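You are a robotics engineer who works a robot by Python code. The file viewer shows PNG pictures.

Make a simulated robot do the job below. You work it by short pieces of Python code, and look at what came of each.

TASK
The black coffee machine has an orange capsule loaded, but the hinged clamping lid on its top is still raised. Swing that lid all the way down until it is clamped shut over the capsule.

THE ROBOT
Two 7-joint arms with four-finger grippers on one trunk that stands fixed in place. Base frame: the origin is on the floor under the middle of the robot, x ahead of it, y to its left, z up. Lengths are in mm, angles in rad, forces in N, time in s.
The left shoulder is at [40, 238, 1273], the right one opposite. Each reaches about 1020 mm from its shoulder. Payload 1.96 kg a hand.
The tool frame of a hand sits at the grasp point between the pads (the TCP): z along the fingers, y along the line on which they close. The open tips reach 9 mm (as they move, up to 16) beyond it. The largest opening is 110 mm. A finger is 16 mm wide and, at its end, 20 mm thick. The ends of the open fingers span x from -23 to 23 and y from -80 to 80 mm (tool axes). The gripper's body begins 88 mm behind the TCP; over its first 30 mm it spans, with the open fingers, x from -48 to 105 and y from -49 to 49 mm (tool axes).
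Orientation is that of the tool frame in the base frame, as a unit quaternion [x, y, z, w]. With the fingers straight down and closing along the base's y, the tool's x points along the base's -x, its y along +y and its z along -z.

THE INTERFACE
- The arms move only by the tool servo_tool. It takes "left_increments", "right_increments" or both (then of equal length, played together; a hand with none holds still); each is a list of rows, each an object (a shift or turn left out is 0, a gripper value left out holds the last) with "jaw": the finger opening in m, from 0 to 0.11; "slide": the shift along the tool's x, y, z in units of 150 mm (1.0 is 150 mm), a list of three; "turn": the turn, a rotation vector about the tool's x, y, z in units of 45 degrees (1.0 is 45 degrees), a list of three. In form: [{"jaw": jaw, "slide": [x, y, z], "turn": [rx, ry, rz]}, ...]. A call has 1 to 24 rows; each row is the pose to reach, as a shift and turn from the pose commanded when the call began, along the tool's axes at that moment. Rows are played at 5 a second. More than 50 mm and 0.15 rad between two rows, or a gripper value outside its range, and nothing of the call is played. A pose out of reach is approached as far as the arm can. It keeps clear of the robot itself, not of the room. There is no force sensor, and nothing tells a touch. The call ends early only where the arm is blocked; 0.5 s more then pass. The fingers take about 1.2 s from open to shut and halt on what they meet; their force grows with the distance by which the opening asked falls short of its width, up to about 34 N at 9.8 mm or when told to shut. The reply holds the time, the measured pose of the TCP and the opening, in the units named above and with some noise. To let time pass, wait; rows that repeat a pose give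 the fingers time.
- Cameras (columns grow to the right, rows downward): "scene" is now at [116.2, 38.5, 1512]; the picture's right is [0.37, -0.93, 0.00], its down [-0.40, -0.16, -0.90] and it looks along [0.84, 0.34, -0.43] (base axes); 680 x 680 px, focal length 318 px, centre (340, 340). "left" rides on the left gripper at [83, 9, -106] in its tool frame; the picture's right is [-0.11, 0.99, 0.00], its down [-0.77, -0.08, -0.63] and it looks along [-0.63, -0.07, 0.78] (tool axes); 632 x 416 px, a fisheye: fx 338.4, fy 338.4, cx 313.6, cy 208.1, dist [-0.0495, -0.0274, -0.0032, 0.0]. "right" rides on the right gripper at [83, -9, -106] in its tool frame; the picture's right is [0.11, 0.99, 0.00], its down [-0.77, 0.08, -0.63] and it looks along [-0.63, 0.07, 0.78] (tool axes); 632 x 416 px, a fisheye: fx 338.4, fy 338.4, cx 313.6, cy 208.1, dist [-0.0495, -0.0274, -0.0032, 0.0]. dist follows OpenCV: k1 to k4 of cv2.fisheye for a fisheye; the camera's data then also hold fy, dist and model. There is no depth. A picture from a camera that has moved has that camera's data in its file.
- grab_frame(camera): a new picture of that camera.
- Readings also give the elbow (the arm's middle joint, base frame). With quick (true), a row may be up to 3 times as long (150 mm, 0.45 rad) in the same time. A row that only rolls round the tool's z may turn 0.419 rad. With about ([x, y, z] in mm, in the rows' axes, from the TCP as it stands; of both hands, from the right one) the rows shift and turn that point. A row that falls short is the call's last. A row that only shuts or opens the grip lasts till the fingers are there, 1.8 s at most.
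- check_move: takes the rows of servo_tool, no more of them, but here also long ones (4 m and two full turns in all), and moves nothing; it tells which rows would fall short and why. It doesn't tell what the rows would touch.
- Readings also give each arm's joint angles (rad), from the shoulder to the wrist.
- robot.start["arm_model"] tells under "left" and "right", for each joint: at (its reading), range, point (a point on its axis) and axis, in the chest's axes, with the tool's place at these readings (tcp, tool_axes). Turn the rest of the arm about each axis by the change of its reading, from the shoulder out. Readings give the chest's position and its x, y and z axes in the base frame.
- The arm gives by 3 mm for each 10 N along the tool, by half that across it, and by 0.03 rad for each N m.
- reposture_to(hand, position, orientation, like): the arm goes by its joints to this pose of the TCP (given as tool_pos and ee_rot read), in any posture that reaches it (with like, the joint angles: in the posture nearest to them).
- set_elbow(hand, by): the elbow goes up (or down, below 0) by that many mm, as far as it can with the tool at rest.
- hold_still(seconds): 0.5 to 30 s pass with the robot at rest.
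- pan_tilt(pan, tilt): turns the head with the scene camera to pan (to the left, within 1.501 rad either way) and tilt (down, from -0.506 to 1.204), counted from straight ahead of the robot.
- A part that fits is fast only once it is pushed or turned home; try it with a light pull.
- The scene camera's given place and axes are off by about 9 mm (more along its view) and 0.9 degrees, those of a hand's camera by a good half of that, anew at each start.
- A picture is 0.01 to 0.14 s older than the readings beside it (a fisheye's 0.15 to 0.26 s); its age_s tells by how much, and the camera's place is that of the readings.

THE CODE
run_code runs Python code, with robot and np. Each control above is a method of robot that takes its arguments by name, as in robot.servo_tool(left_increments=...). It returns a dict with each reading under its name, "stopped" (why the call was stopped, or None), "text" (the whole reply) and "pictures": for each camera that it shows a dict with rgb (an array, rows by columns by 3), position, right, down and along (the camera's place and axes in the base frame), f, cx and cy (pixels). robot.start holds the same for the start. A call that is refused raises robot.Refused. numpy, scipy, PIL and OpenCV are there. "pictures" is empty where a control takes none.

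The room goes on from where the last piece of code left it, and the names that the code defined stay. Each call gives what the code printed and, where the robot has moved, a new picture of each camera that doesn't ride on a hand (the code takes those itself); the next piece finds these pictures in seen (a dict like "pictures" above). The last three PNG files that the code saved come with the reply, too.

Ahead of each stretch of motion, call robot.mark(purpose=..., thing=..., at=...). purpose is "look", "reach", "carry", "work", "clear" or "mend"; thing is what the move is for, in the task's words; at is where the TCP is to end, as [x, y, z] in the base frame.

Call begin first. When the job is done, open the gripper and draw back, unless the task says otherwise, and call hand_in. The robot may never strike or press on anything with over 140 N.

Request:
begin()

```text
The code runs in /workdir/runs/start0.
clock: 0.0
left_tool_pos: [321.6, 173.9, 1372.4]
left_ee_rot: [-0.069, 0.998, 0.0, 0.0]
left_finger_gap: 110.0
left_joint angles: [2.133, 0.686, -1.183, 2.162, -1.655, 2.384, -2.204]
left_elbow: [340.1, 493.2, 1476.3]
right_tool_pos: [351.2, -100.3, 1366.2]
right_ee_rot: [-0.069, 0.998, 0.0, 0.0]
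right_finger_gap: 110.1
right_joint angles: [2.068, 0.501, -1.182, 2.066, -1.737, 2.356, -2.395]
right_elbow: [388.4, -425.9, 1476.0]
chest position: [0.6, -0.2, 1272.9]
chest axes: [[1.0, 0.0, 0.0], [0.0, 1.0, 0.0], [0.0, 0.0, 1.0]]
head pan, tilt: [0.38, 0.442]
at 0 s; pictures: scene
```

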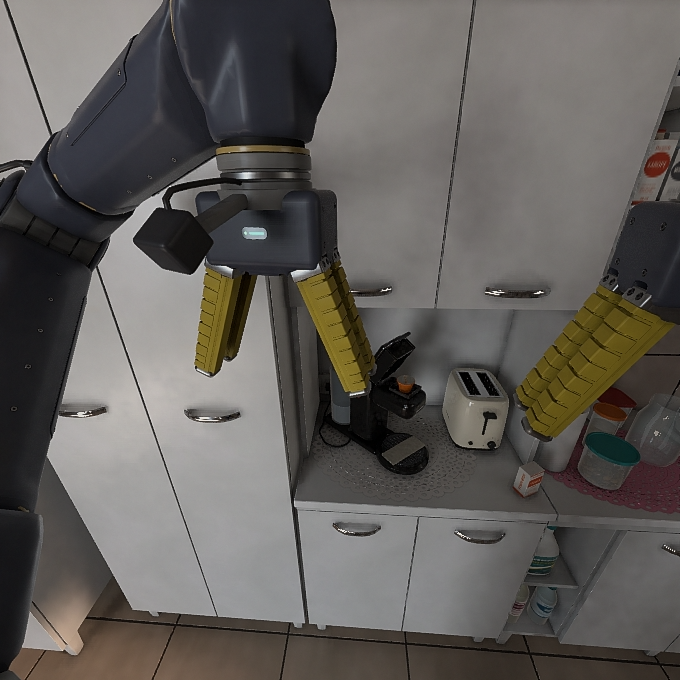

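```python
from PIL import Image
import cv2
print(robot.start.keys())
p=robot.start['pictures']['scene']
print({k:v for k,v in p.items() if k!='rgb'})
Image.fromarray(p['rgb']).crop((300,300,480,500)).resize((900,1000),Image.LANCZOS).save('a.png')
for c in ['left','right']:
    r=robot.grab_frame(camera=c)
    q=r['pictures'][c]
    print({k:v for k,v in q.items() if k!='rgb'})
    Image.fromarray(q['rgb']).save(c+'.png')
print(robot.start['arm_model'])
```

```text
dict_keys(['stopped', 'text', 'clock', 'left_tool_pos', 'left_ee_rot', 'left_finger_gap', 'left_joint angles', 'left_elbow', 'right_tool_pos', 'right_ee_rot', 'right_finger_gap', 'right_joint angles', 'right_elbow', 'chest position', 'chest axes', 'head pan, tilt', 'pictures', 'arm_model'])
{'position': array([ 116.2,   38.5, 1512. ]), 'right': array([ 0.3711, -0.9286,  0.    ]), 'down': array([-0.3966, -0.1585, -0.9042]), 'along': array([ 0.8396,  0.3355, -0.4271]), 'f': 317.5, 'cx': 340.0, 'cy': 340.0, 'age_s': 0.021}
{'position': array([ 238.9,  171.5, 1478.9]), 'right': array([-0.0323,  0.9995, -0.0015]), 'down': array([0.7779, 0.026 , 0.6279]), 'along': array([ 0.6276,  0.0192, -0.7783]), 'f': 338.4, 'cx': 313.6, 'cy': 208.1, 'fy': 338.4, 'dist': array([-0.0495, -0.0274, -0.0032,  0.    ]), 'model': 'fisheye', 'age_s': 0.213}
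{'position': array([ 270. , -120.8, 1472. ]), 'right': array([-2.441e-01,  9.698e-01,  3.000e-04]), 'down': array([0.7539, 0.1895, 0.6291]), 'along': array([ 0.61  ,  0.1539, -0.7773]), 'f': 338.4, 'cx': 313.6, 'cy': 208.1, 'fy': 338.4, 'dist': array([-0.0495, -0.0274, -0.0032,  0.    ]), 'model': 'fisheye', 'age_s': 0.216}
{'left': {'at': [2.13192, 0.68644, -1.18264, 2.16264, -1.6551, 2.38412, -2.20487], 'range': [[-1.15192, 2.96706], [-0.40143, 2.56563], [-2.56563, 2.56563], [0.03491, 2.51327], [-2.86234, 2.86234], [-2.86234, 2.86234], [-3.00197, 3.00197]], 'point': [[40.0, 161.1, 0.0], [40.0, 238.3, 0.0], [126.9, 322.5, 54.7], [339.6, 495.1, 203.1], [349.8, 395.1, 258.5], [321.7, 173.8, 327.6], [321.6, 173.7, 272.6]], 'axis': [[0.0, -1.0, 0.0], [-0.5322, 0.0, 0.8466], [-0.6548, -0.6338, -0.4117], [0.6957, -0.2928, -0.6559], [0.1203, 0.9478, -0.2954], [0.6205, 0.6047, 0.4994], [0.0004, 0.0008, 1.0]], 'slides': [False, False, False, False, False, False, False], 'tcp': [321.6, 173.6, 99.7], 'tool_axes': [[-0.9905, -0.1379, 0.0005], [-0.1379, 0.9905, -0.0007], [-0.0004, -0.0008, -1.0]]}, 'right': {'at': [2.06734, 0.50021, -1.18176, 2.06717, -1.7373, 2.35585, -2.39529], 'range': [[-1.15192, 2.96706], [-0.40143, 2.56563], [-2.56563, 2.56563], [0.03491, 2.51327], [-2.86234, 2.86234], [-2.86234, 2.86234], [-3.00197, 3.00197]], 'point': [[40.0, -161.1, 0.0], [40.0, -238.3, 0.0], [142.4, -302.0, 55.5], [388.3, -423.7, 203.0], [393.9, -321.3, 254.5], [351.2, -101.2, 320.0], [351.1, -101.2, 265.0]], 'axis': [[0.0, -1.0, 0.0], [0.4764, 0.0, -0.8792], [0.7715, -0.4797, 0.418], [-0.6008, -0.3328, 0.7269], [-0.1831, 0.9423, 0.2801], [-0.6699, 0.5491, -0.4997], [-0.0005, 0.0002, -1.0]], 'slides': [False, False, False, False, False, False, False], 'tcp': [351.1, -101.2, 92.1], 'tool_axes':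 [[-0.9905, -0.1373, 0.0004], [-0.1373, 0.9905, 0.0003], [-0.0005, 0.0002, -1.0]]}}
at 4 s; pictures: a.png, left.png, right.png
```

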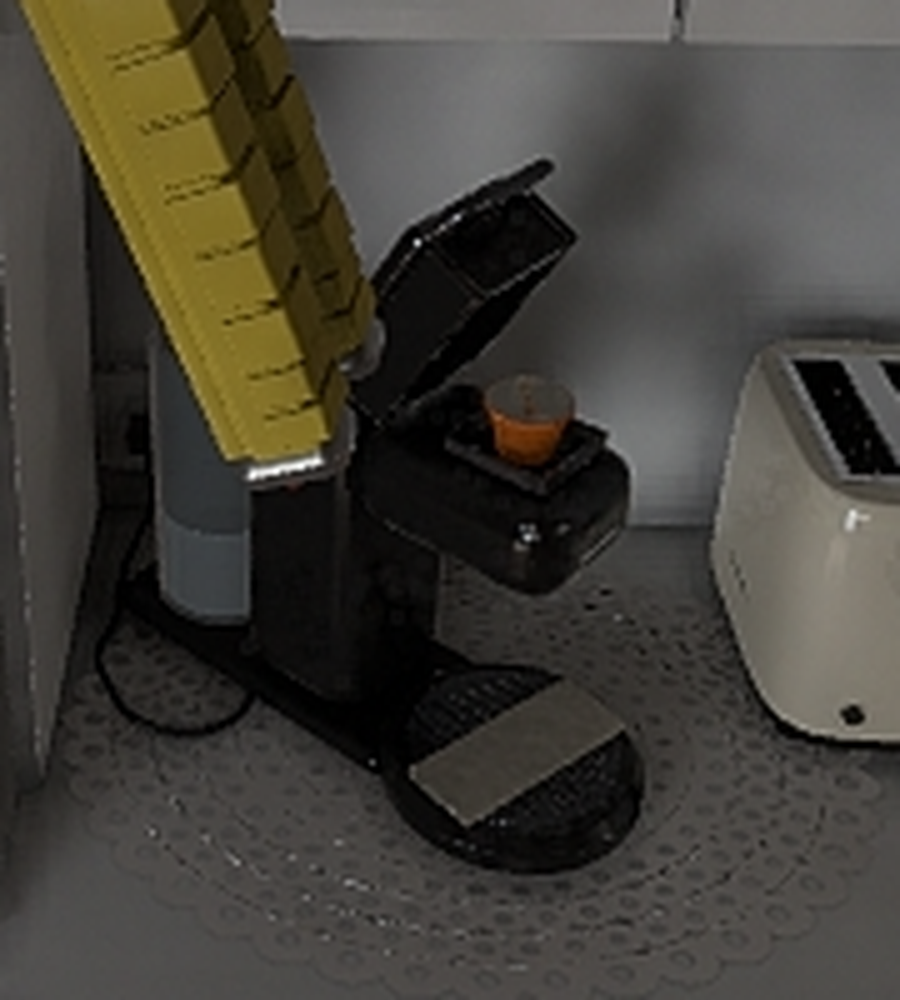

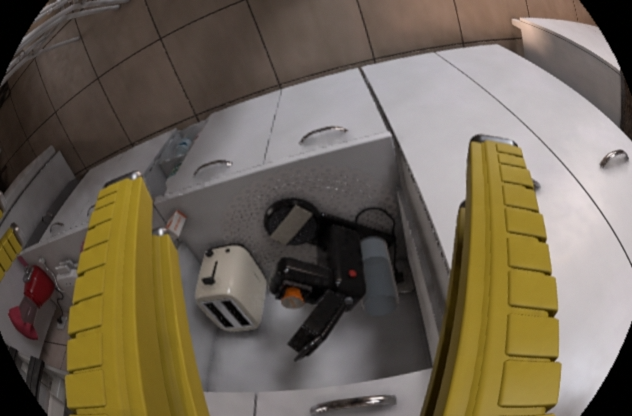

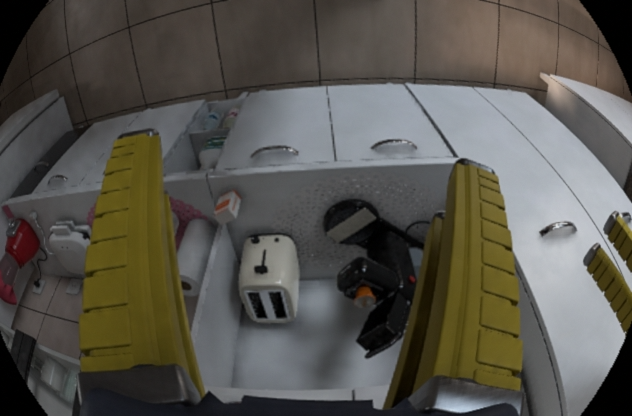

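```python
P={'scene':robot.start['pictures']['scene']}
for c in ['left','right']:
    P[c]=robot.grab_frame(camera=c)['pictures'][c]
from PIL import ImageDraw
def zoom(p,box,s,name,gamma=0.55,grid=10,marks=None):
    a=(255*(p['rgb']/255.)**gamma).astype(np.uint8)
    im=Image.fromarray(a).crop(box).resize(((box[2]-box[0])*s,(box[3]-box[1])*s),Image.BICUBIC)
    d=ImageDraw.Draw(im)
    for x in range((box[0]//grid+1)*grid,box[2],grid):
        X=(x-box[0]+.5)*s; d.line([X,0,X,8],fill='yellow'); d.text((X-8,9),str(x),fill='yellow')
    for y in range((box[1]//grid+1)*grid,box[3],grid):
        Y=(y-box[1]+.5)*s; d.line([0,Y,8,Y],fill='yellow'); d.text((10,Y-5),str(y),fill='yellow')
    if marks is not None:
        for i,(x,y) in enumerate(marks):
            X=(x-box[0]+.5)*s;Y=(y-box[1]+.5)*s
            d.ellipse([X-3,Y-3,X+3,Y+3],outline='lime'); d.text((X+4,Y-4),str(i),fill='lime')
    im.save(name)
def ray(p,u,v):
    if p.get('model')=='fisheye':
        K=np.array([[p['f'],0,p['cx']],[0,p['fy'],p['cy']],[0,0,1.]])
        xy=cv2.fisheye.undistortPoints(np.array([[[u,v]]],float),K,np.array(p['dist'],float))[0,0]
    else: xy=[(u-p['cx'])/p['f'],(v-p['cy'])/p['f']]
    d=xy[0]*np.array(p['right'])+xy[1]*np.array(p['down'])+np.array(p['along'])
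    return np.array(p['position']),d/np.linalg.norm(d)
def proj(p,X):
    X=np.array(X,float)-p['position']; c=np.array([X@p['right'],X@p['down'],X@p['along']])
    if p.get('model')=='fisheye':
        r=np.hypot(c[0],c[1]); t=np.arctan2(r,c[2]); k=p['dist']
        td=t*(1+k[0]*t**2+k[1]*t**4+k[2]*t**6+k[3]*t**8)
        return np.array([p['cx']+p['f']*td*c[0]/r,p['cy']+p['fy']*td*c[1]/r])
    return np.array([p['cx']+p['f']*c[0]/c[2],p['cy']+p['f']*c[1]/c[2]])
def tri(obs):
    A=np.zeros((3,3));b=np.zeros(3)
    for p,u,v in obs:
        o,d=ray(p,u,v);M=np.eye(3)-np.outer(d,d);A+=M;b+=M@o
    X=np.linalg.solve(A,b)
    return X.round(1),[ (proj(p,X)-[u,v]).round(1).tolist() for p,u,v in obs]
zoom(P['scene'],(320,320,440,480),7,'a.png')
zoom(P['left'],(255,190,410,370),6,'b.png')
zoom(P['right'],(310,190,440,370),6,'c.png')
```

```text
at 8 s; pictures: a.png, b.png, c.png
```

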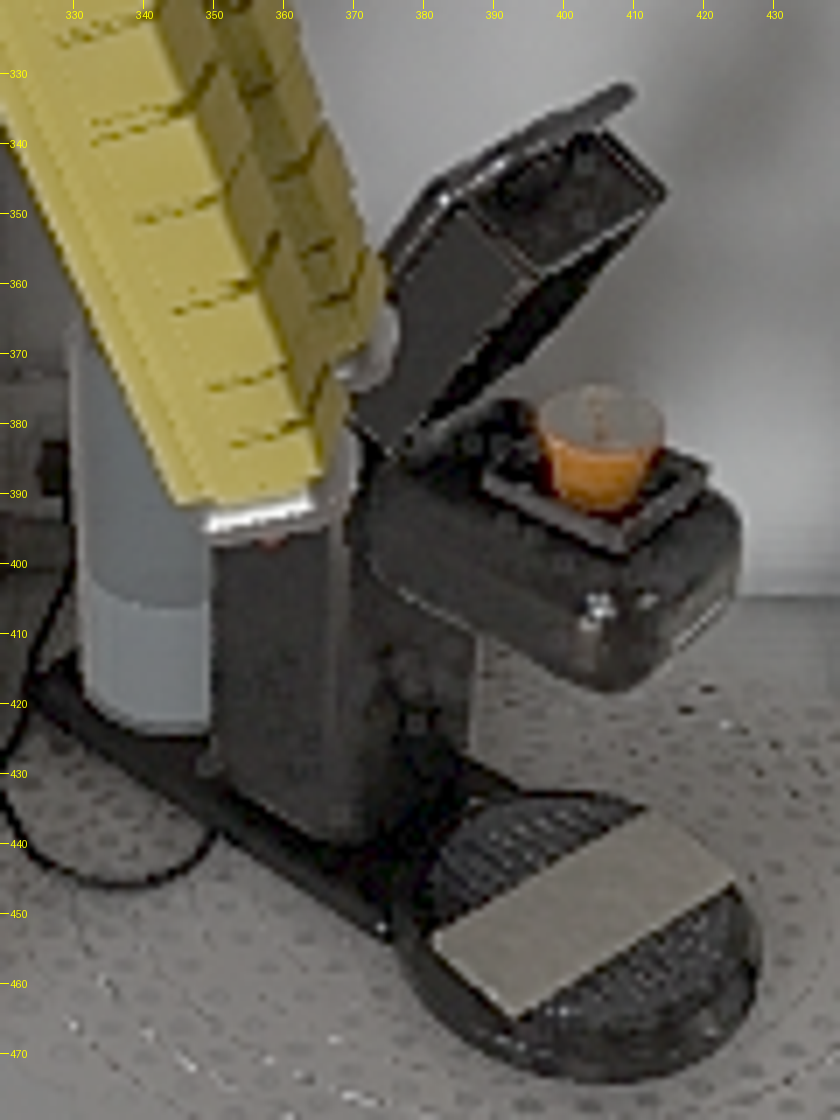

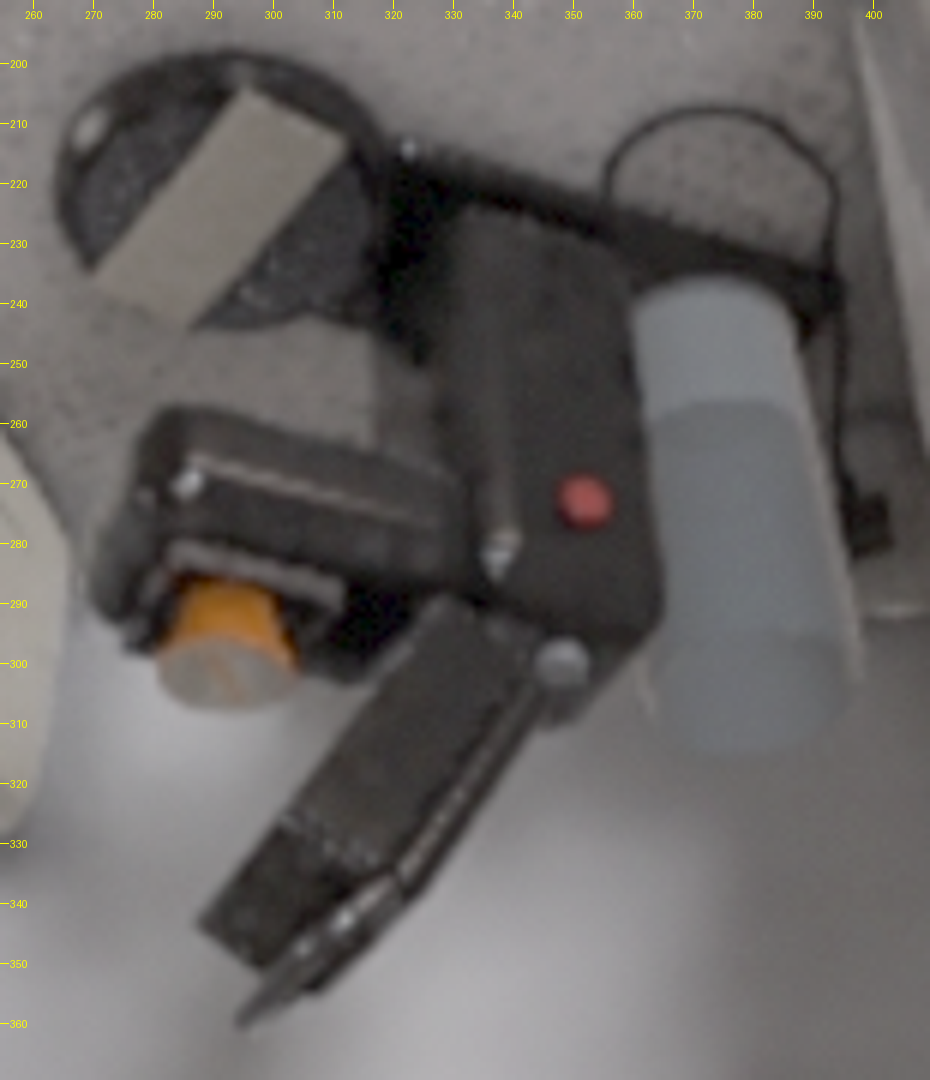

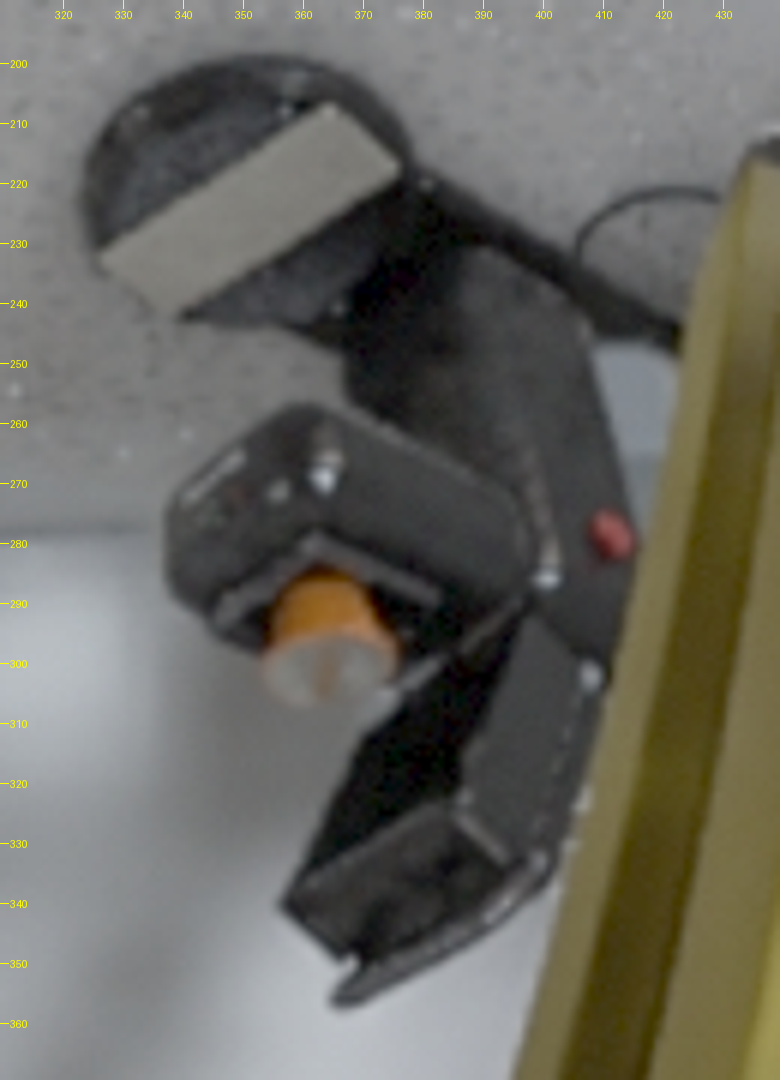

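```python
S,L,R=P['scene'],P['left'],P['right']
pts={
'plate near-front':[(S,392.7,465),(L,295.5,204),(R,364.5,206)],
'plate near-back':[(S,381.2,454),(L,312,213),(R,376.7,217.3)],
'plate far-front':[(S,424.5,445.3),(L,269.5,236),(R,325.5,232.5)],
'plate far-back':[(S,412,435),(L,285,245),(R,338,242.5)],
'capsule top':[(S,405,379.5),(L,292.3,301.5),(R,364.3,301.3)],
'lid bottom near front':[(S,396.3,359),(L,302,325.5),(R,385.5,323)],
'lid bottom far front':[(S,414.7,347),(L,287,343.5),(R,355.7,340.5)],
'lid top near front':[(S,385.5,348),(L,316,335),(R,395,334)],
'lid top far front':[(S,405,338),(L,299,351.5),(R,366.5,350)],
'lip far tip':[(S,409.5,332),(L,294,360.5),(R,365,357)],
'lid bottom near back':[(S,375.5,385.5),(L,329,288.5),(R,397.5,290.5)],
'hinge near':[(L,348.2,300),(R,408.5,302)],
'red':[(L,352,272.7),(R,411.3,278.7)],
'cradle near front':[(S,408.3,398),(L,283.5,280),(R,362,278.5)],
'cradle far front':[(S,420.7,386.5),(R,345,292.5)],
'cradle near back':[(S,388.5,388),(L,311.5,287),(R,382.5,289)],
}
X={}
for k,o in pts.items():
    X[k],e=tri(o); print(k,X[k],e)
zoom(S,(270,260,600,560),3,'a.png',grid=20)
zoom(L,(150,110,470,416),3,'b.png',grid=20)
zoom(R,(170,110,490,416),3,'c.png',grid=20)
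```

```text
plate near-front [760.9 139.6 817.1] [[0.2, 4.8], [-1.0, -0.0], [1.5, 5.1]]
plate near-back [784.9 180.8 821.4] [[-0.5, 4.2], [-1.3, -0.1], [1.0, 4.7]]
plate far-front [876.9  68.8 812.4] [[0.6, 4.0], [-0.6, -0.4], [1.3, 4.6]]
plate far-back [901.9 111.2 817.9] [[0.5, 3.6], [-0.5, -1.1], [1.1, 4.9]]
capsule top [ 848.2  143.2 1046.8] [[0.3, 3.1], [-0.3, -1.1], [0.7, 4.7]]
lid bottom near front [ 808.   165.4 1128.7] [[-0.3, 2.0], [-0.6, -3.1], [0.2, 5.5]]
lid bottom far front [ 897.5  134.  1124.7] [[0.2, 2.4], [-0.2, -2.4], [0.5, 5.1]]
lid top near front [ 825.8  195.3 1142.7] [[0.9, 2.9], [0.3, -1.9], [0.9, 5.1]]
lid top far front [ 904.2  161.6 1142.7] [[0.7, 2.7], [0.3, -1.5], [0.8, 4.5]]
lip far tip [ 893.5  150.9 1168.1] [[0.3, 2.3], [-0.1, -2.7], [0.5, 5.2]]
lid bottom near back [ 828.9  221.  1021.2] [[-0.8, 2.8], [-1.2, -1.7], [0.3, 5.1]]
hinge near [ 868.1  270.1 1018.1] [[-0.3, -3.8], [-0.0, 3.6]]
red [849.4 281.8 953.2] [[-0.2, -2.8], [-0.1, 2.7]]
cradle near front [ 802.8  123.5 1021.6] [[0.3, 3.5], [-0.5, -1.6], [0.9, 5.6]]
cradle far front [ 838.    96.9 1037.6] [[1.2, 4.6], [1.6, 5.3]]
cradle near back [ 829.2  183.4 1020.4] [[-0.3, 3.4], [-0.8, -0.7], [0.6, 4.7]]
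at 8 s; pictures: a.png, b.png, c.png
```

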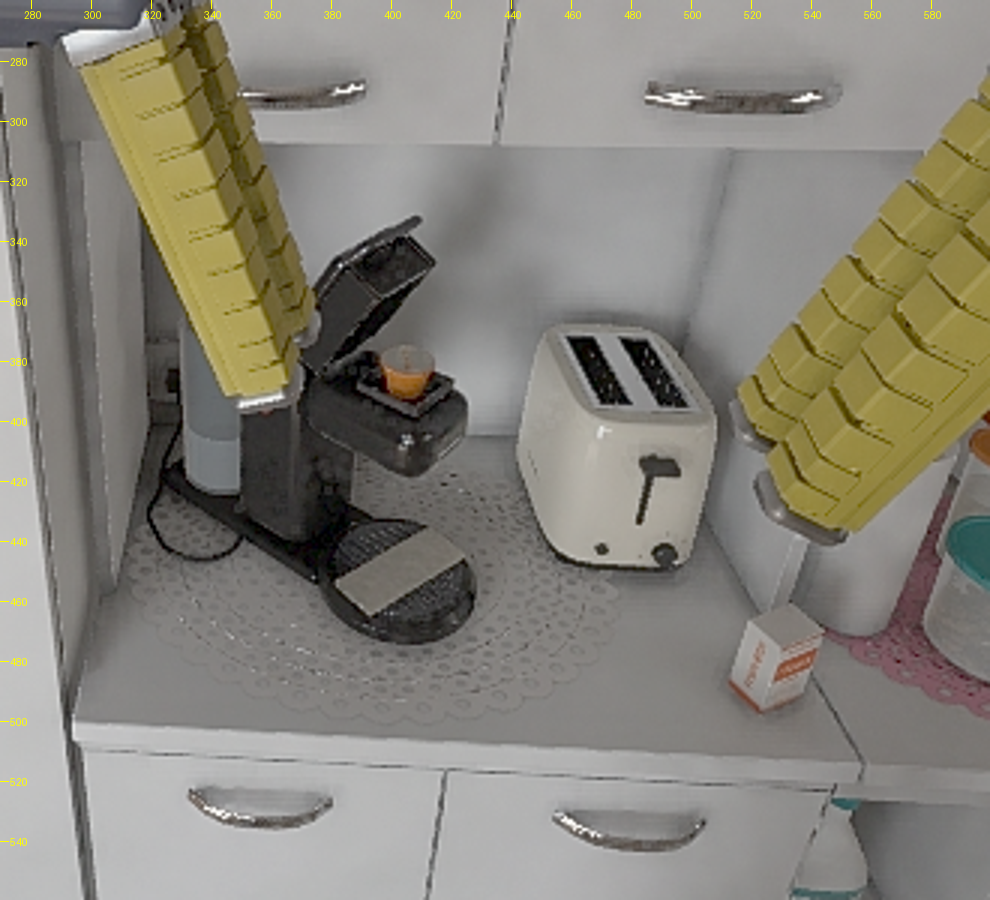

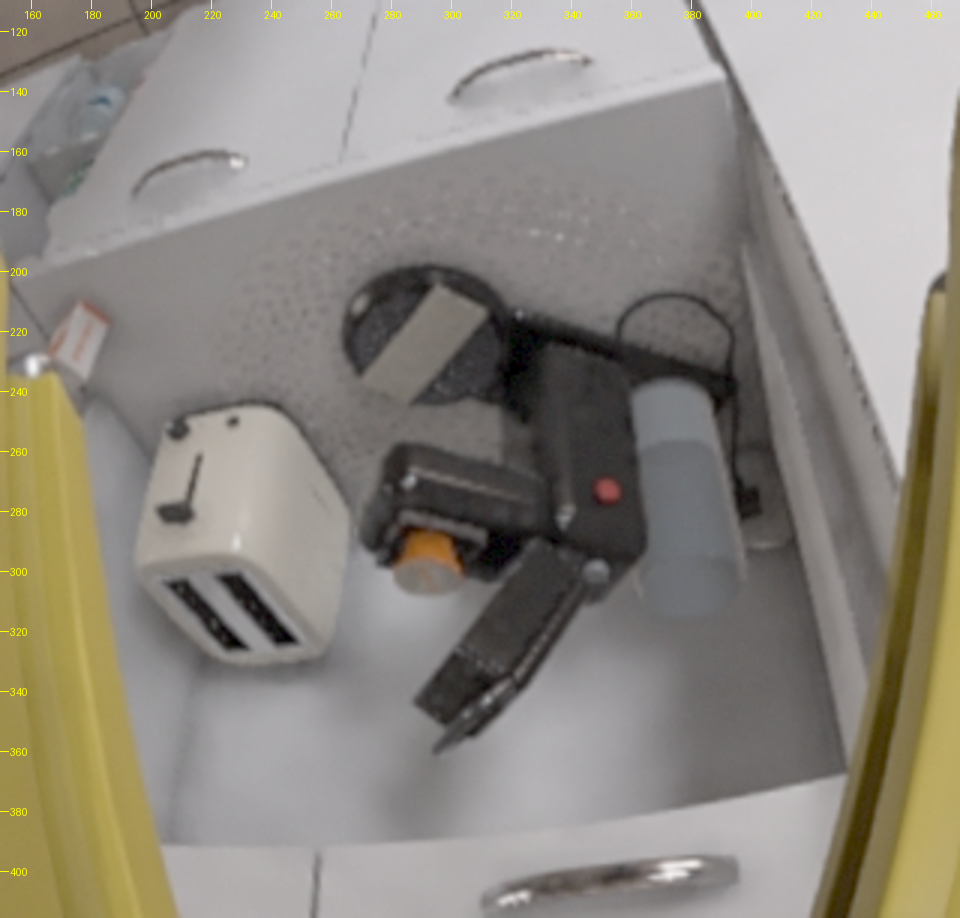

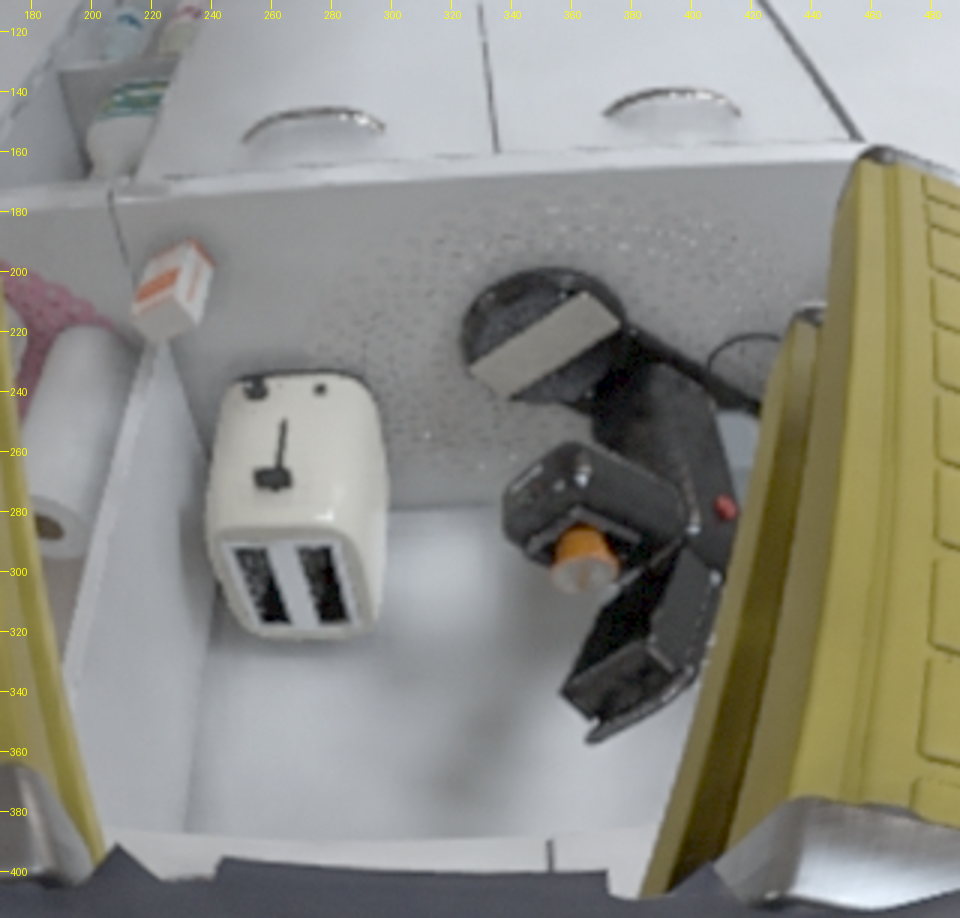

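```python
from scipy.optimize import least_squares
from scipy.spatial.transform import Rotation as Rot
pts.update({
'upper seam':[(S,435,307.5),(L,255.5,392),(R,352.5,389)],
'lower seam':[(S,418.3,516.5),(L,263.5,163),(R,335,160)],
'knob':[(S,491,444.5),(L,209,253),(R,254.5,239)],
'dot':[(S,469.7,442.7),(L,227.3,250),(R,276,239)],
'lever':[(S,490,414.5),(L,208,280.5),(R,260,269)],
'box':[(S,523,497),(L,176.5,210),(R,233,189.5)],
'h1a':[(S,333,524),(L,346.5,130),(R,415.5,147.5)],
'h1b':[(S,379.5,527),(L,300,142.5),(R,371,147)],
'h2a':[(S,455,531.5),(L,231.5,163),(R,297,152.5)],
'h2b':[(S,504,533.5),(L,194,174.5),(R,251,156)],
'uh':[(S,391.5,289.5),(L,310.5,410.5)],
'counter left':[(S,294.5,500.5),(L,391.5,137.5)],
'upper left':[(S,296,307),(L,431.5,367)],
})
def adj(p,x):
    q=dict(p);r=Rot.from_rotvec(x[3:6])
    q['position']=p['position']+x[:3]
    for k in('right','down','along'): q[k]=r.apply(p[k])
    return q
cams=[S,L,R];keys=list(pts)
ci=lambda p:[i for i,c in enumerate(cams) if c is p][0]
X0=np.array([tri(pts[k])[0] for k in keys])
sig=[(6,.55),(3.5,.33),(3.5,.33)]
same=[('plate near-front','plate near-back'),('plate near-front','plate far-front'),('plate near-front','plate far-back'),('lid bottom near front','lid bottom far front'),('h1a','h2b'),('h1a','h1b'),('h2a','h2b')]
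def res(x):
    cs=[adj(c,x[6*i:6*i+6]) for i,c in enumerate(cams)];XX=x[18:].reshape(-1,3);r=[]
    for i in range(3): r+=list(x[6*i:6*i+3]/sig[i][0])+list(x[6*i+3:6*i+6]/np.radians(sig[i][1]))
    for j,k in enumerate(keys):
        for p,u,v in pts[k]: r+=list((proj(cs[ci(p)],XX[j])-[u,v])/0.7)
    for a,b in same: r.append((XX[keys.index(a),2]-XX[keys.index(b),2])/3)
    return np.array(r)
so=least_squares(res,np.r_[np.zeros(18),X0.ravel()],loss='soft_l1',x_scale='jac')
for i in range(3): print(so.x[6*i:6*i+3].round(1),np.degrees(so.x[6*i+3:6*i+6]).round(2))
cs=[adj(c,so.x[6*i:6*i+6]) for i,c in enumerate(cams)]
XX=dict(zip(keys,so.x[18:].reshape(-1,3)))
for k in keys: print(k,XX[k].round(1),[(proj(cs[ci(p)],XX[k])-[u,v]).round(1).tolist() for p,u,v in pts[k]])
```

```text
[-6.3 -6.  10.1] [-0.02  1.23  0.16]
[  1.3  -0.4 -14.2] [-0.06 -0.05 -0.31]
[0.3 2.1 1.9] [ 0.12 -0.23  0.17]
plate near-front [753.5 138.8 815. ] [[0.2, 0.2], [-0.0, 0.1], [0.3, 0.2]]
plate near-back [780.  180.3 816. ] [[-0.2, -0.0], [0.2, 0.0], [-0.5, -0.1]]
plate far-front [865.   67.9 814. ] [[0.4, -0.5], [-0.1, -0.0], [0.4, -0.2]]
plate far-back [893.3 110.2 815.4] [[0.5, -0.5], [0.4, -0.7], [-0.1, 0.0]]
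capsule top [ 834.2  140.8 1048.6] [[0.1, 0.1], [0.1, 0.6], [0.1, -0.5]]
lid bottom near front [ 795.6  163.  1128.9] [[-0.6, -0.3], [-0.1, -0.7], [-0.4, 0.2]]
lid bottom far front [ 879.2  131.  1127.3] [[-0.1, -0.2], [-0.2, -0.1], [0.2, 0.1]]
lid top near front [ 810.1  190.8 1144.4] [[1.1, 0.7], [0.3, 0.5], [0.2, -0.1]]
lid top far front [ 886.4  157.7 1144.6] [[0.7, 0.3], [0.3, 0.8], [0.2, -0.4]]
lip far tip [ 876.4  147.7 1169.2] [[0.1, 0.0], [0.0, -0.1], [0.0, 0.2]]
lid bottom near back [ 814.6  217.6 1023.9] [[-0.6, -0.2], [-0.3, -0.3], [-0.2, 0.1]]
hinge near [ 846.9  262.3 1030.6] [[-0.0, -0.5], [0.0, 0.6]]
red [827.8 273.1 969. ] [[0.0, 0.2], [0.0, -0.2]]
cradle near front [ 791.8  121.9 1022. ] [[-0.1, 0.3], [-0.1, -0.1], [-0.0, 0.3]]
cradle far front [ 838.2   98.3 1030.9] [[0.1, 1.1], [0.1, 0.7]]
cradle near back [ 815.9  180.7 1022.3] [[-0.3, 0.3], [-0.1, 0.8], [-0.0, -0.3]]
upper seam [ 802.    86.4 1272.9] [[0.1, -0.4], [0.0, 0.2], [-0.0, -0.7]]
lower seam [700.5  50.  712.9] [[-0.2, 0.3], [-0.1, 0.3], [0.0, 0.0]]
knob [ 939.2 -116.   814.8] [[0.0, -0.3], [0.0, -0.7], [-0.1, 0.2]]
dot [924.4 -57.4 814. ] [[0.3, -0.2], [0.1, -0.5], [0.1, 0.2]]
lever [921.9 -89.9 932.4] [[-0.4, 0.1], [-0.2, -0.2], [-0.2, 0.3]]
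box [ 804.7 -195.4  786. ] [[0.0, -0.7], [0.1, -0.4], [-0.2, -0.3]]
h1a [622.1 265.8 670.6] [[0.4, 0.3], [0.4, 1.2], [0.1, -0.5]]
h1b [660.2 144.1 670.6] [[0.0, 0.7], [-0.1, 0.1], [0.2, 0.6]]
h2a [726.3 -48.5 670.2] [[-0.2, -0.3], [-0.1, 0.0], [-0.1, -0.3]]
h2b [ 767.2 -170.5  670.3] [[-0.6, 0.3], [-0.4, 0.6], [-0.1, -0.1]]
uh [ 772.9  180.1 1311.7] [[-0.0, -0.1], [-0.0, -0.1]]
counter left [586.1 360.9 767.2] [[-0.1, 0.0], [-0.1, 0.1]]
upper left [ 598.4  319.7 1314.5] [[0.0, -0.6], [-0.1, -0.4]]
at 8 s; pictures: none, as the robot has not moved
```

```python
Sa,La,Ra=cs
def hit(p,u,v,nrm,c):
    o,d=ray(p,u,v);nrm=np.array(nrm,float);return o+d*(c-o@nrm)/(d@nrm)
ang=np.radians(-21.5);A=np.array([np.cos(ang),np.sin(ang),0]);F=np.array([np.sin(ang),-np.cos(ang),0]);Z=np.array([0,0,1.])
M=lambda X:np.array([X@A,X@F,X[2]]).round(1)
W=lambda a,f,z:a*A+f*F+z*Z
for k in keys[:16]: print(k,M(XX[k]))
for a in(670,676,682): print('hinge',M(hit(La,348.2,300,A,a)))
for nm,u,v in [('top near front',321,336),('top near back',343.5,305),('head top near',325,286),('head top near f',290,275),('lip near',312,343)]:
    print(nm,M(hit(La,u,v,A,678)))
print('base edge',hit(Sa,325,417,Z,790),hit(Sa,374,452,Z,790),hit(La,322,213,Z,790),hit(La,395,236,Z,790))
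def ori(yaw,pitch,roll=0):
    y,p=np.radians([yaw,pitch]);z=np.array([np.cos(y)*np.cos(p),np.sin(y)*np.cos(p),-np.sin(p)])
    yy=np.array([-np.sin(y),np.cos(y),0]);x=np.cross(yy,z)
    return Rot.from_matrix(np.c_[x,yy,z])*Rot.from_rotvec([0,0,np.radians(roll)])
cur=[np.array(robot.start['left_tool_pos']),Rot.from_quat(robot.start['left_ee_rot'])]
def rows(poses,jaw=None,base=None):
    p0,r0=base or cur;out=[]
    for i,(p,r) in enumerate(poses):
        d={'slide':(r0.inv().apply(np.array(p,float)-p0)/150).tolist(),'turn':((r0.inv()*r).as_rotvec()/(np.pi/4)).tolist()}
        if jaw is not None:d['jaw']=float(jaw[i] if hasattr(jaw,'__len__') else jaw)
        out.append(d)
    return out
way=[([640,195,1200],ori(-8,35)),([740,225,1165],ori(-12,14)),(W(715,-512,1160),ori(-12,10)),(W(718,-440,1130),ori(-10,25)),(W(722,-420,1065),ori(-8,45))]
for n in range(1,6):
    r=robot.check_move(left_increments=rows(way[:n]));print(n,r['text'])
```

```text
plate near-front [ 650.3 -405.3  815. ]
plate near-back [ 659.6 -453.7  816. ]
plate far-front [ 779.9 -380.2  814. ]
plate far-back [ 790.8 -429.9  815.4]
capsule top [ 724.6 -436.8 1048.6]
lid bottom near front [ 680.5 -443.3 1128.9]
lid bottom far front [ 770.  -444.1 1127.3]
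lid top near front [ 683.8 -474.4 1144.4]
lid top far front [ 766.9 -471.6 1144.6]
lip far tip [ 761.3 -458.7 1169.2]
lid bottom near back [ 678.2 -501.  1023.9]
hinge near [ 691.9 -554.5 1030.6]
red [ 670.1 -557.5  969. ]
cradle near front [ 692.  -403.6 1022. ]
cradle far front [ 743.9 -398.7 1030.9]
cradle near back [ 692.9 -467.1 1022.3]
hinge [ 670.  -541.9 1049.9]
hinge [ 676.  -545.4 1045. ]
hinge [ 682.  -548.8 1040.1]
top near front [ 678.  -481.6 1147. ]
top near back [ 678.  -534.2 1059.7]
head top near [ 678.  -492.4 1020.5]
head top near f [ 678.  -412.9 1016. ]
lip near [ 678.  -463.2 1166.4]
base edge [896.26391304 411.65978503 790.        ] [804.55186885 207.42033825 790.        ] [800.92193735 206.32452876 790.        ] [879.70116309 416.23458002 790.        ]
1 every row is in reach
2 left hand would fall short: row 2 (row 2: joint 5 at its end (1 is at the shoulder); short by 84.0 mm and 0.279 rad; another posture of the arm reaches the last pose)
3 left hand would fall short: row 2, 3 (row 2: joint 5 at its end (1 is at the shoulder); short by 84.0 mm and 0.279 rad; another posture of the arm reaches the last pose)
4 left hand would fall short: row 2, 3, 4 (row 2: joint 5 at its end (1 is at the shoulder); short by 84.0 mm and 0.279 rad; another posture of the arm reaches the last pose)
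5 left hand would fall short: row 2, 3, 4 (row 2: joint 5 at its end (1 is at the shoulder); short by 84.0 mm and 0.279 rad; another posture of the arm reaches the last pose)
at 11 s; pictures: scene
```

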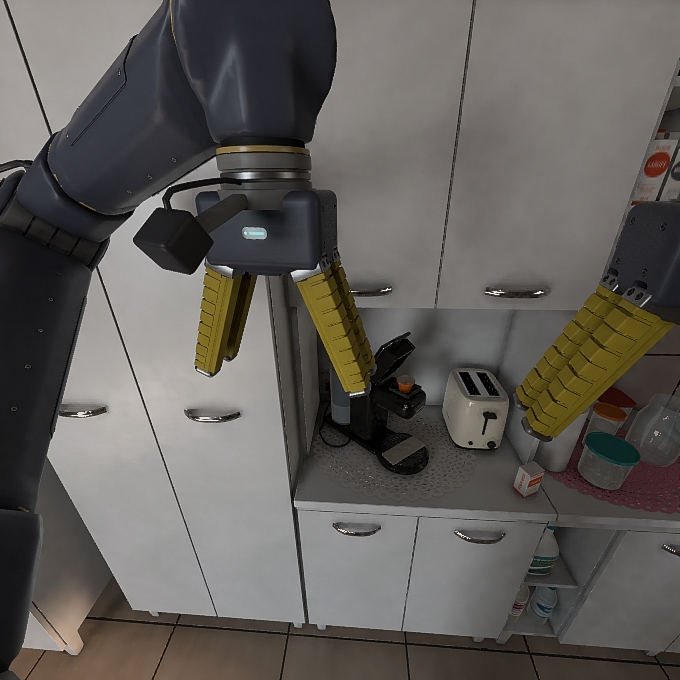

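```python
AM=robot.start['arm_model'];chest=np.array(robot.start['chest position'])
def fk(q,h='left'):
    m=AM[h];Rr=np.eye(3);t=np.zeros(3);pp=[]
    for i in range(7):
        p=np.array(m['point'][i]);pp.append(Rr@p+t+chest)
        ax=np.array(m['axis'][i]);Ri=Rot.from_rotvec(ax/np.linalg.norm(ax)*(q[i]-m['at'][i])).as_matrix()
        t=t+Rr@(p-Ri@p);Rr=Rr@Ri
    return Rr@np.array(m['tcp'])+t+chest,Rot.from_matrix(Rr@np.array(m['tool_axes']).T),np.array(pp)
def ik(p,r,q0,h='left',w=1.,ez=None):
    lo,hi=np.array(AM[h]['range']).T
    def f(q):
        a,b,pp=fk(q,h);o=[a-p,300*(b*r.inv()).as_rotvec(),w*(q-q0)]
        if ez is not None:o.append([0.2*(pp[3][2]-ez)])
        return np.concatenate(o)
    s=least_squares(f,np.clip(q0,lo+.01,hi-.01),bounds=(lo,hi));a,b,pp=fk(s.x,h)
    return s.x,np.linalg.norm(a-p),(b*r.inv()).magnitude(),pp
np.set_printoptions(suppress=True,linewidth=160)
q0=np.array(AM['left']['at'])
for ez in(1450,1350,1250,1150):
    q=q0.copy();print('ez',ez)
    for p,r in way:
        q,e,er,pp=ik(np.array(p,float),r,q,ez=ez)
        print(q.round(2),round(e,1),round(er,3),'elbow',pp[3].round(),'p4',pp[4].round(),'wrist',pp[5].round())
```

```text
ez 1450
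[ 2.17  0.75 -2.18  2.22 -2.71  1.19 -1.8 ] 0.0 0.0 elbow [ 333.  521. 1450.] p4 [ 394.  429. 1417.] wrist [ 455.  221. 1331.]
[ 1.71  0.9  -1.77  1.92 -2.86  0.87 -2.04] 23.9 0.164 elbow [ 338.  566. 1308.] p4 [ 424.  491. 1297.] wrist [ 548.  295. 1271.]
[ 1.6   0.72 -1.69  1.53 -2.86  0.65 -2.03] 20.4 0.147 elbow [ 395.  506. 1278.] p4 [ 494.  449. 1268.] wrist [ 655.  281. 1244.]
[ 1.97  0.43 -2.33  1.61 -2.86  0.76 -1.46] 5.8 0.043 elbow [ 430.  399. 1412.] p4 [ 514.  338. 1364.] wrist [ 633.  180. 1240.]
[ 2.02  0.21 -2.57  1.46 -2.19  0.51 -1.65] 0.5 0.0 elbow [ 447.  313. 1436.] p4 [ 535.  267. 1380.] wrist [ 666.  148. 1227.]
ez 1350
[ 1.83  0.85 -1.73  2.22 -2.78  1.47 -2.15] 0.0 0.0 elbow [ 348.  548. 1350.] p4 [ 404.  448. 1347.] wrist [ 455.  221. 1331.]
[ 1.49  0.92 -1.5   1.93 -2.86  0.91 -2.22] 21.4 0.149 elbow [ 333.  571. 1253.] p4 [ 420.  497. 1255.] wrist [ 546.  300. 1261.]
[ 1.43  0.73 -1.44  1.54 -2.86  0.68 -2.23] 17.5 0.127 elbow [ 390.  508. 1227.] p4 [ 490.  452. 1226.] wrist [ 653.  285. 1234.]
[ 1.8   0.54 -2.04  1.62 -2.86  0.88 -1.77] 4.2 0.032 elbow [ 429.  439. 1348.] p4 [ 513.  368. 1316.] wrist [ 632.  183. 1236.]
[ 1.8   0.41 -2.09  1.46 -2.36  0.88 -2.07] 0.0 0.0 elbow [ 451.  388. 1350.] p4 [ 539.  323. 1316.] wrist [ 666.  149. 1226.]
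ez 1250
[ 1.55  0.85 -1.36  2.21 -2.86  1.67 -2.41] 1.2 0.01 elbow [ 358.  549. 1272.] p4 [ 411.  449. 1294.] wrist [ 457.  224. 1332.]
[ 1.26  0.91 -1.2   1.93 -2.86  0.97 -2.42] 19.5 0.138 elbow [ 328.  567. 1193.] p4 [ 416.  495. 1209.] wrist [ 544.  305. 1252.]
[ 1.24  0.7  -1.16  1.54 -2.86  0.73 -2.45] 14.9 0.109 elbow [ 384.  500. 1170.] p4 [ 485.  447. 1181.] wrist [ 650.  288. 1223.]
[ 1.59  0.6  -1.7   1.61 -2.86  0.99 -2.1 ] 5.2 0.041 elbow [ 425.  459. 1277.] p4 [ 511.  384. 1265.] wrist [ 634.  188. 1237.]
[ 1.52  0.48 -1.61  1.46 -2.6   1.2  -2.42] 0.0 0.0 elbow [ 447.  414. 1250.] p4 [ 536.  342. 1241.] wrist [ 666.  149. 1226.]
ez 1150
[ 1.44  0.84 -1.21  2.2  -2.86  1.71 -2.52] 4.3 0.037 elbow [ 357.  547. 1242.] p4 [ 412.  452. 1274.] wrist [ 461.  231. 1335.]
[ 1.05  0.84 -0.91  1.93 -2.86  1.03 -2.62] 18.3 0.133 elbow [ 322.  552. 1133.] p4 [ 411.  486. 1163.] wrist [ 543.  310. 1242.]
[ 1.06  0.63 -0.87  1.55 -2.86  0.79 -2.71] 13.0 0.097 elbow [ 377.  477. 1110.] p4 [ 480.  431. 1134.] wrist [ 648.  289. 1213.]
[ 1.43  0.6  -1.43  1.6  -2.86  1.06 -2.34] 7.3 0.061 elbow [ 420.  462. 1222.] p4 [ 509.  389. 1224.] wrist [ 638.  195. 1238.]
[ 1.26  0.44 -1.17  1.46 -2.86  1.46 -2.74] 0.2 0.002 elbow [ 438.  400. 1160.] p4 [ 529.  331. 1174.] wrist [ 666.  149. 1226.]
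at 11 s; pictures: none, as the robot has not moved
```

```python
rng=np.random.default_rng(0)
lo,hi=np.array(AM['left']['range']).T
for yaw,pit in[(-12,10),(0,15),(8,15),(0,20)]:
    print('yaw',yaw,pit);sols=[]
    for t in range(25):
        qs=rng.uniform(lo,hi) if t else q0
        q,e,er,pp=ik(W(715,-512,1160),ori(yaw,pit),qs,w=.01,ez=1200)
        if e<1 and er<.01 and not any(np.abs(q-s).max()<.3 for s in sols):
            sols.append(q);print(q.round(2),'elbow',pp[3].round(),'p4',pp[4].round(),'wrist',pp[5].round())
print('same branch')
for yaw in(-5,0,5,10,15):
  for pit in(10,15,20):
    for ez in (1300,1150):
        q,e,er,pp=ik(W(715,-512,1160),ori(yaw,pit),np.array([1.4,.7,-1.4,1.5,-2.7,.7,-2.2]),ez=ez)
        print(yaw,pit,q.round(2),round(e,1),'elbow',pp[3].round(),'wrist',pp[5].round())
```

```text
yaw -12 10
[ 1.35  0.72 -1.42  1.61  0.34 -0.8   1.54] elbow [ 388.  504. 1200.] p4 [ 484.  440. 1196.] wrist [ 633.  261. 1199.]
yaw 0 15
[ 1.36  0.64 -1.38  1.62  0.52 -1.18  1.63] elbow [ 408.  476. 1200.] p4 [ 498.  405. 1202.] wrist [ 633.  214. 1219.]
yaw 8 15
[ 1.37  0.58 -1.39  1.6   0.54 -1.39  1.77] elbow [ 421.  454. 1200.] p4 [ 508.  379. 1202.] wrist [ 635.  184. 1219.]
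yaw 0 20
[ 1.35  0.62 -1.32  1.6   0.66 -1.22  1.53] elbow [ 411.  471. 1200.] p4 [ 502.  402. 1208.] wrist [ 639.  214. 1238.]
same branch
-5 10 [ 1.52  0.7  -1.55  1.52 -2.86  0.8  -2.17] 25.5 elbow [ 400.  498. 1256.] wrist [ 658.  269. 1251.]
-5 10 [ 1.18  0.66 -1.03  1.52 -2.86  0.84 -2.58] 24.6 elbow [ 387.  487. 1150.] wrist [ 656.  286. 1231.]
-5 15 [ 1.66  0.67 -1.77  1.54 -2.86  0.85 -2.01] 17.1 elbow [ 407.  487. 1300.] wrist [ 655.  251. 1256.]
-5 15 [ 1.37  0.69 -1.31  1.53 -2.86  0.91 -2.38] 17.6 elbow [ 398.  493. 1210.] wrist [ 655.  266. 1248.]
-5 20 [ 1.71  0.65 -1.84  1.56 -2.86  0.89 -1.96] 8.2 elbow [ 410.  481. 1315.] wrist [ 651.  240. 1256.]
-5 20 [ 1.43  0.67 -1.39  1.54 -2.86  0.99 -2.35] 10.2 elbow [ 404.  489. 1227.] wrist [ 653.  252. 1255.]
0 10 [ 1.88  0.54 -2.12  1.51 -2.86  0.88 -1.69] 28.2 elbow [ 421.  443. 1376.] wrist [ 662.  222. 1267.]
0 10 [ 1.48  0.68 -1.46  1.51 -2.86  0.89 -2.24] 30.2 elbow [ 404.  491. 1243.] wrist [ 662.  263. 1256.]
0 15 [ 1.86  0.56 -2.09  1.53 -2.86  0.91 -1.72] 18.8 elbow [ 420.  447. 1369.] wrist [ 657.  221. 1263.]
0 15 [ 1.6   0.65 -1.65  1.52 -2.86  0.96 -2.11] 21.0 elbow [ 412.  481. 1282.] wrist [ 660.  242. 1261.]
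0 20 [ 1.82  0.58 -2.02  1.55 -2.86  0.95 -1.79] 9.8 elbow [ 419.  455. 1355.] wrist [ 653.  219. 1260.]
0 20 [ 1.6   0.64 -1.64  1.53 -2.86  1.03 -2.14] 12.9 elbow [ 414.  477. 1280.] wrist [ 657.  233. 1263.]
5 10 [ 2.06  0.26 -2.57  1.5  -2.86  0.98 -1.21] 24.7 elbow [ 435.  334. 1452.] wrist [ 660.  169. 1248.]
5 10 [ 2.05  0.25 -2.57  1.48 -2.86  0.98 -1.21] 26.1 elbow [ 438.  332. 1448.] wrist [ 663.  168. 1244.]
5 15 [ 2.04  0.34 -2.48  1.52 -2.86  0.96 -1.31] 16.1 elbow [ 431.  365. 1441.] wrist [ 656.  183. 1252.]
5 15 [ 1.86  0.51 -2.09  1.51 -2.86  1.02 -1.72] 20.0 elbow [ 428.  431. 1371.] wrist [ 662.  201. 1262.]
5 20 [ 1.92  0.48 -2.21  1.54 -2.86  1.02 -1.61] 9.0 elbow [ 428.  419. 1393.] wrist [ 653.  196. 1258.]
5 20 [ 1.76  0.57 -1.9   1.52 -2.86  1.08 -1.91] 13.1 elbow [ 425.  451. 1334.] wrist [ 659.  207. 1265.]
10 10 [ 2.04  0.23 -2.57  1.49 -2.86  1.1  -1.22] 21.2 elbow [ 441.  319. 1447.] wrist [ 659.  152. 1239.]
10 10 [ 2.03  0.22 -2.57  1.48 -2.86  1.1  -1.22] 23.0 elbow [ 443.  317. 1443.] wrist [ 662.  151. 1234.]
10 15 [ 2.05  0.25 -2.57  1.52 -2.86  1.05 -1.21] 12.3 elbow [ 437.  331. 1449.] wrist [ 654.  163. 1239.]
10 15 [ 2.    0.33 -2.42  1.5  -2.86  1.09 -1.38] 16.0 elbow [ 439.  359. 1426.] wrist [ 660.  166. 1244.]
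10 20 [ 1.97  0.4  -2.32  1.53 -2.86  1.1  -1.49] 6.9 elbow [ 435.  387. 1413.] wrist [ 653.  175. 1251.]
10 20 [ 1.86  0.48 -2.1   1.51 -2.86  1.15 -1.72] 11.6 elbow [ 435.  416. 1372.] wrist [ 660.  180. 1260.]
15 10 [ 2.03  0.19 -2.57  1.48 -2.86  1.21 -1.23] 17.2 elbow [ 446.  306. 1441.] wrist [ 659.  137. 1229.]
15 10 [ 2.02  0.19 -2.57  1.46 -2.86  1.21 -1.23] 19.4 elbow [ 448.  303. 1436.] wrist [ 662.  135. 1224.]
15 15 [ 2.04  0.22 -2.57  1.51 -2.86  1.16 -1.21] 8.8 elbow [ 442.  318. 1444.] wrist [ 653.  148. 1230.]
15 15 [ 2.01  0.25 -2.51  1.49 -2.86  1.18 -1.28] 12.8 elbow [ 445.  327. 1433.] wrist [ 658.  147. 1231.]
15 20 [ 1.97  0.35 -2.34  1.52 -2.86  1.2  -1.47] 5.2 elbow [ 441.  368. 1414.] wrist [ 654.  157. 1245.]
15 20 [ 1.9   0.4  -2.2   1.49 -2.86  1.24 -1.62] 10.0 elbow [ 442.  386. 1390.] wrist [ 662.  158. 1252.]
at 11 s; pictures: none, as the robot has not moved
```

```python
zoom(S,(220,250,380,660),3,'a.png',grid=20)
zoom(L,(330,30,560,416),3,'b.png',grid=20)
zoom(R,(380,60,632,416),3,'c.png',grid=20)
```

```text
at 11 s; pictures: a.png, b.png, c.png
```

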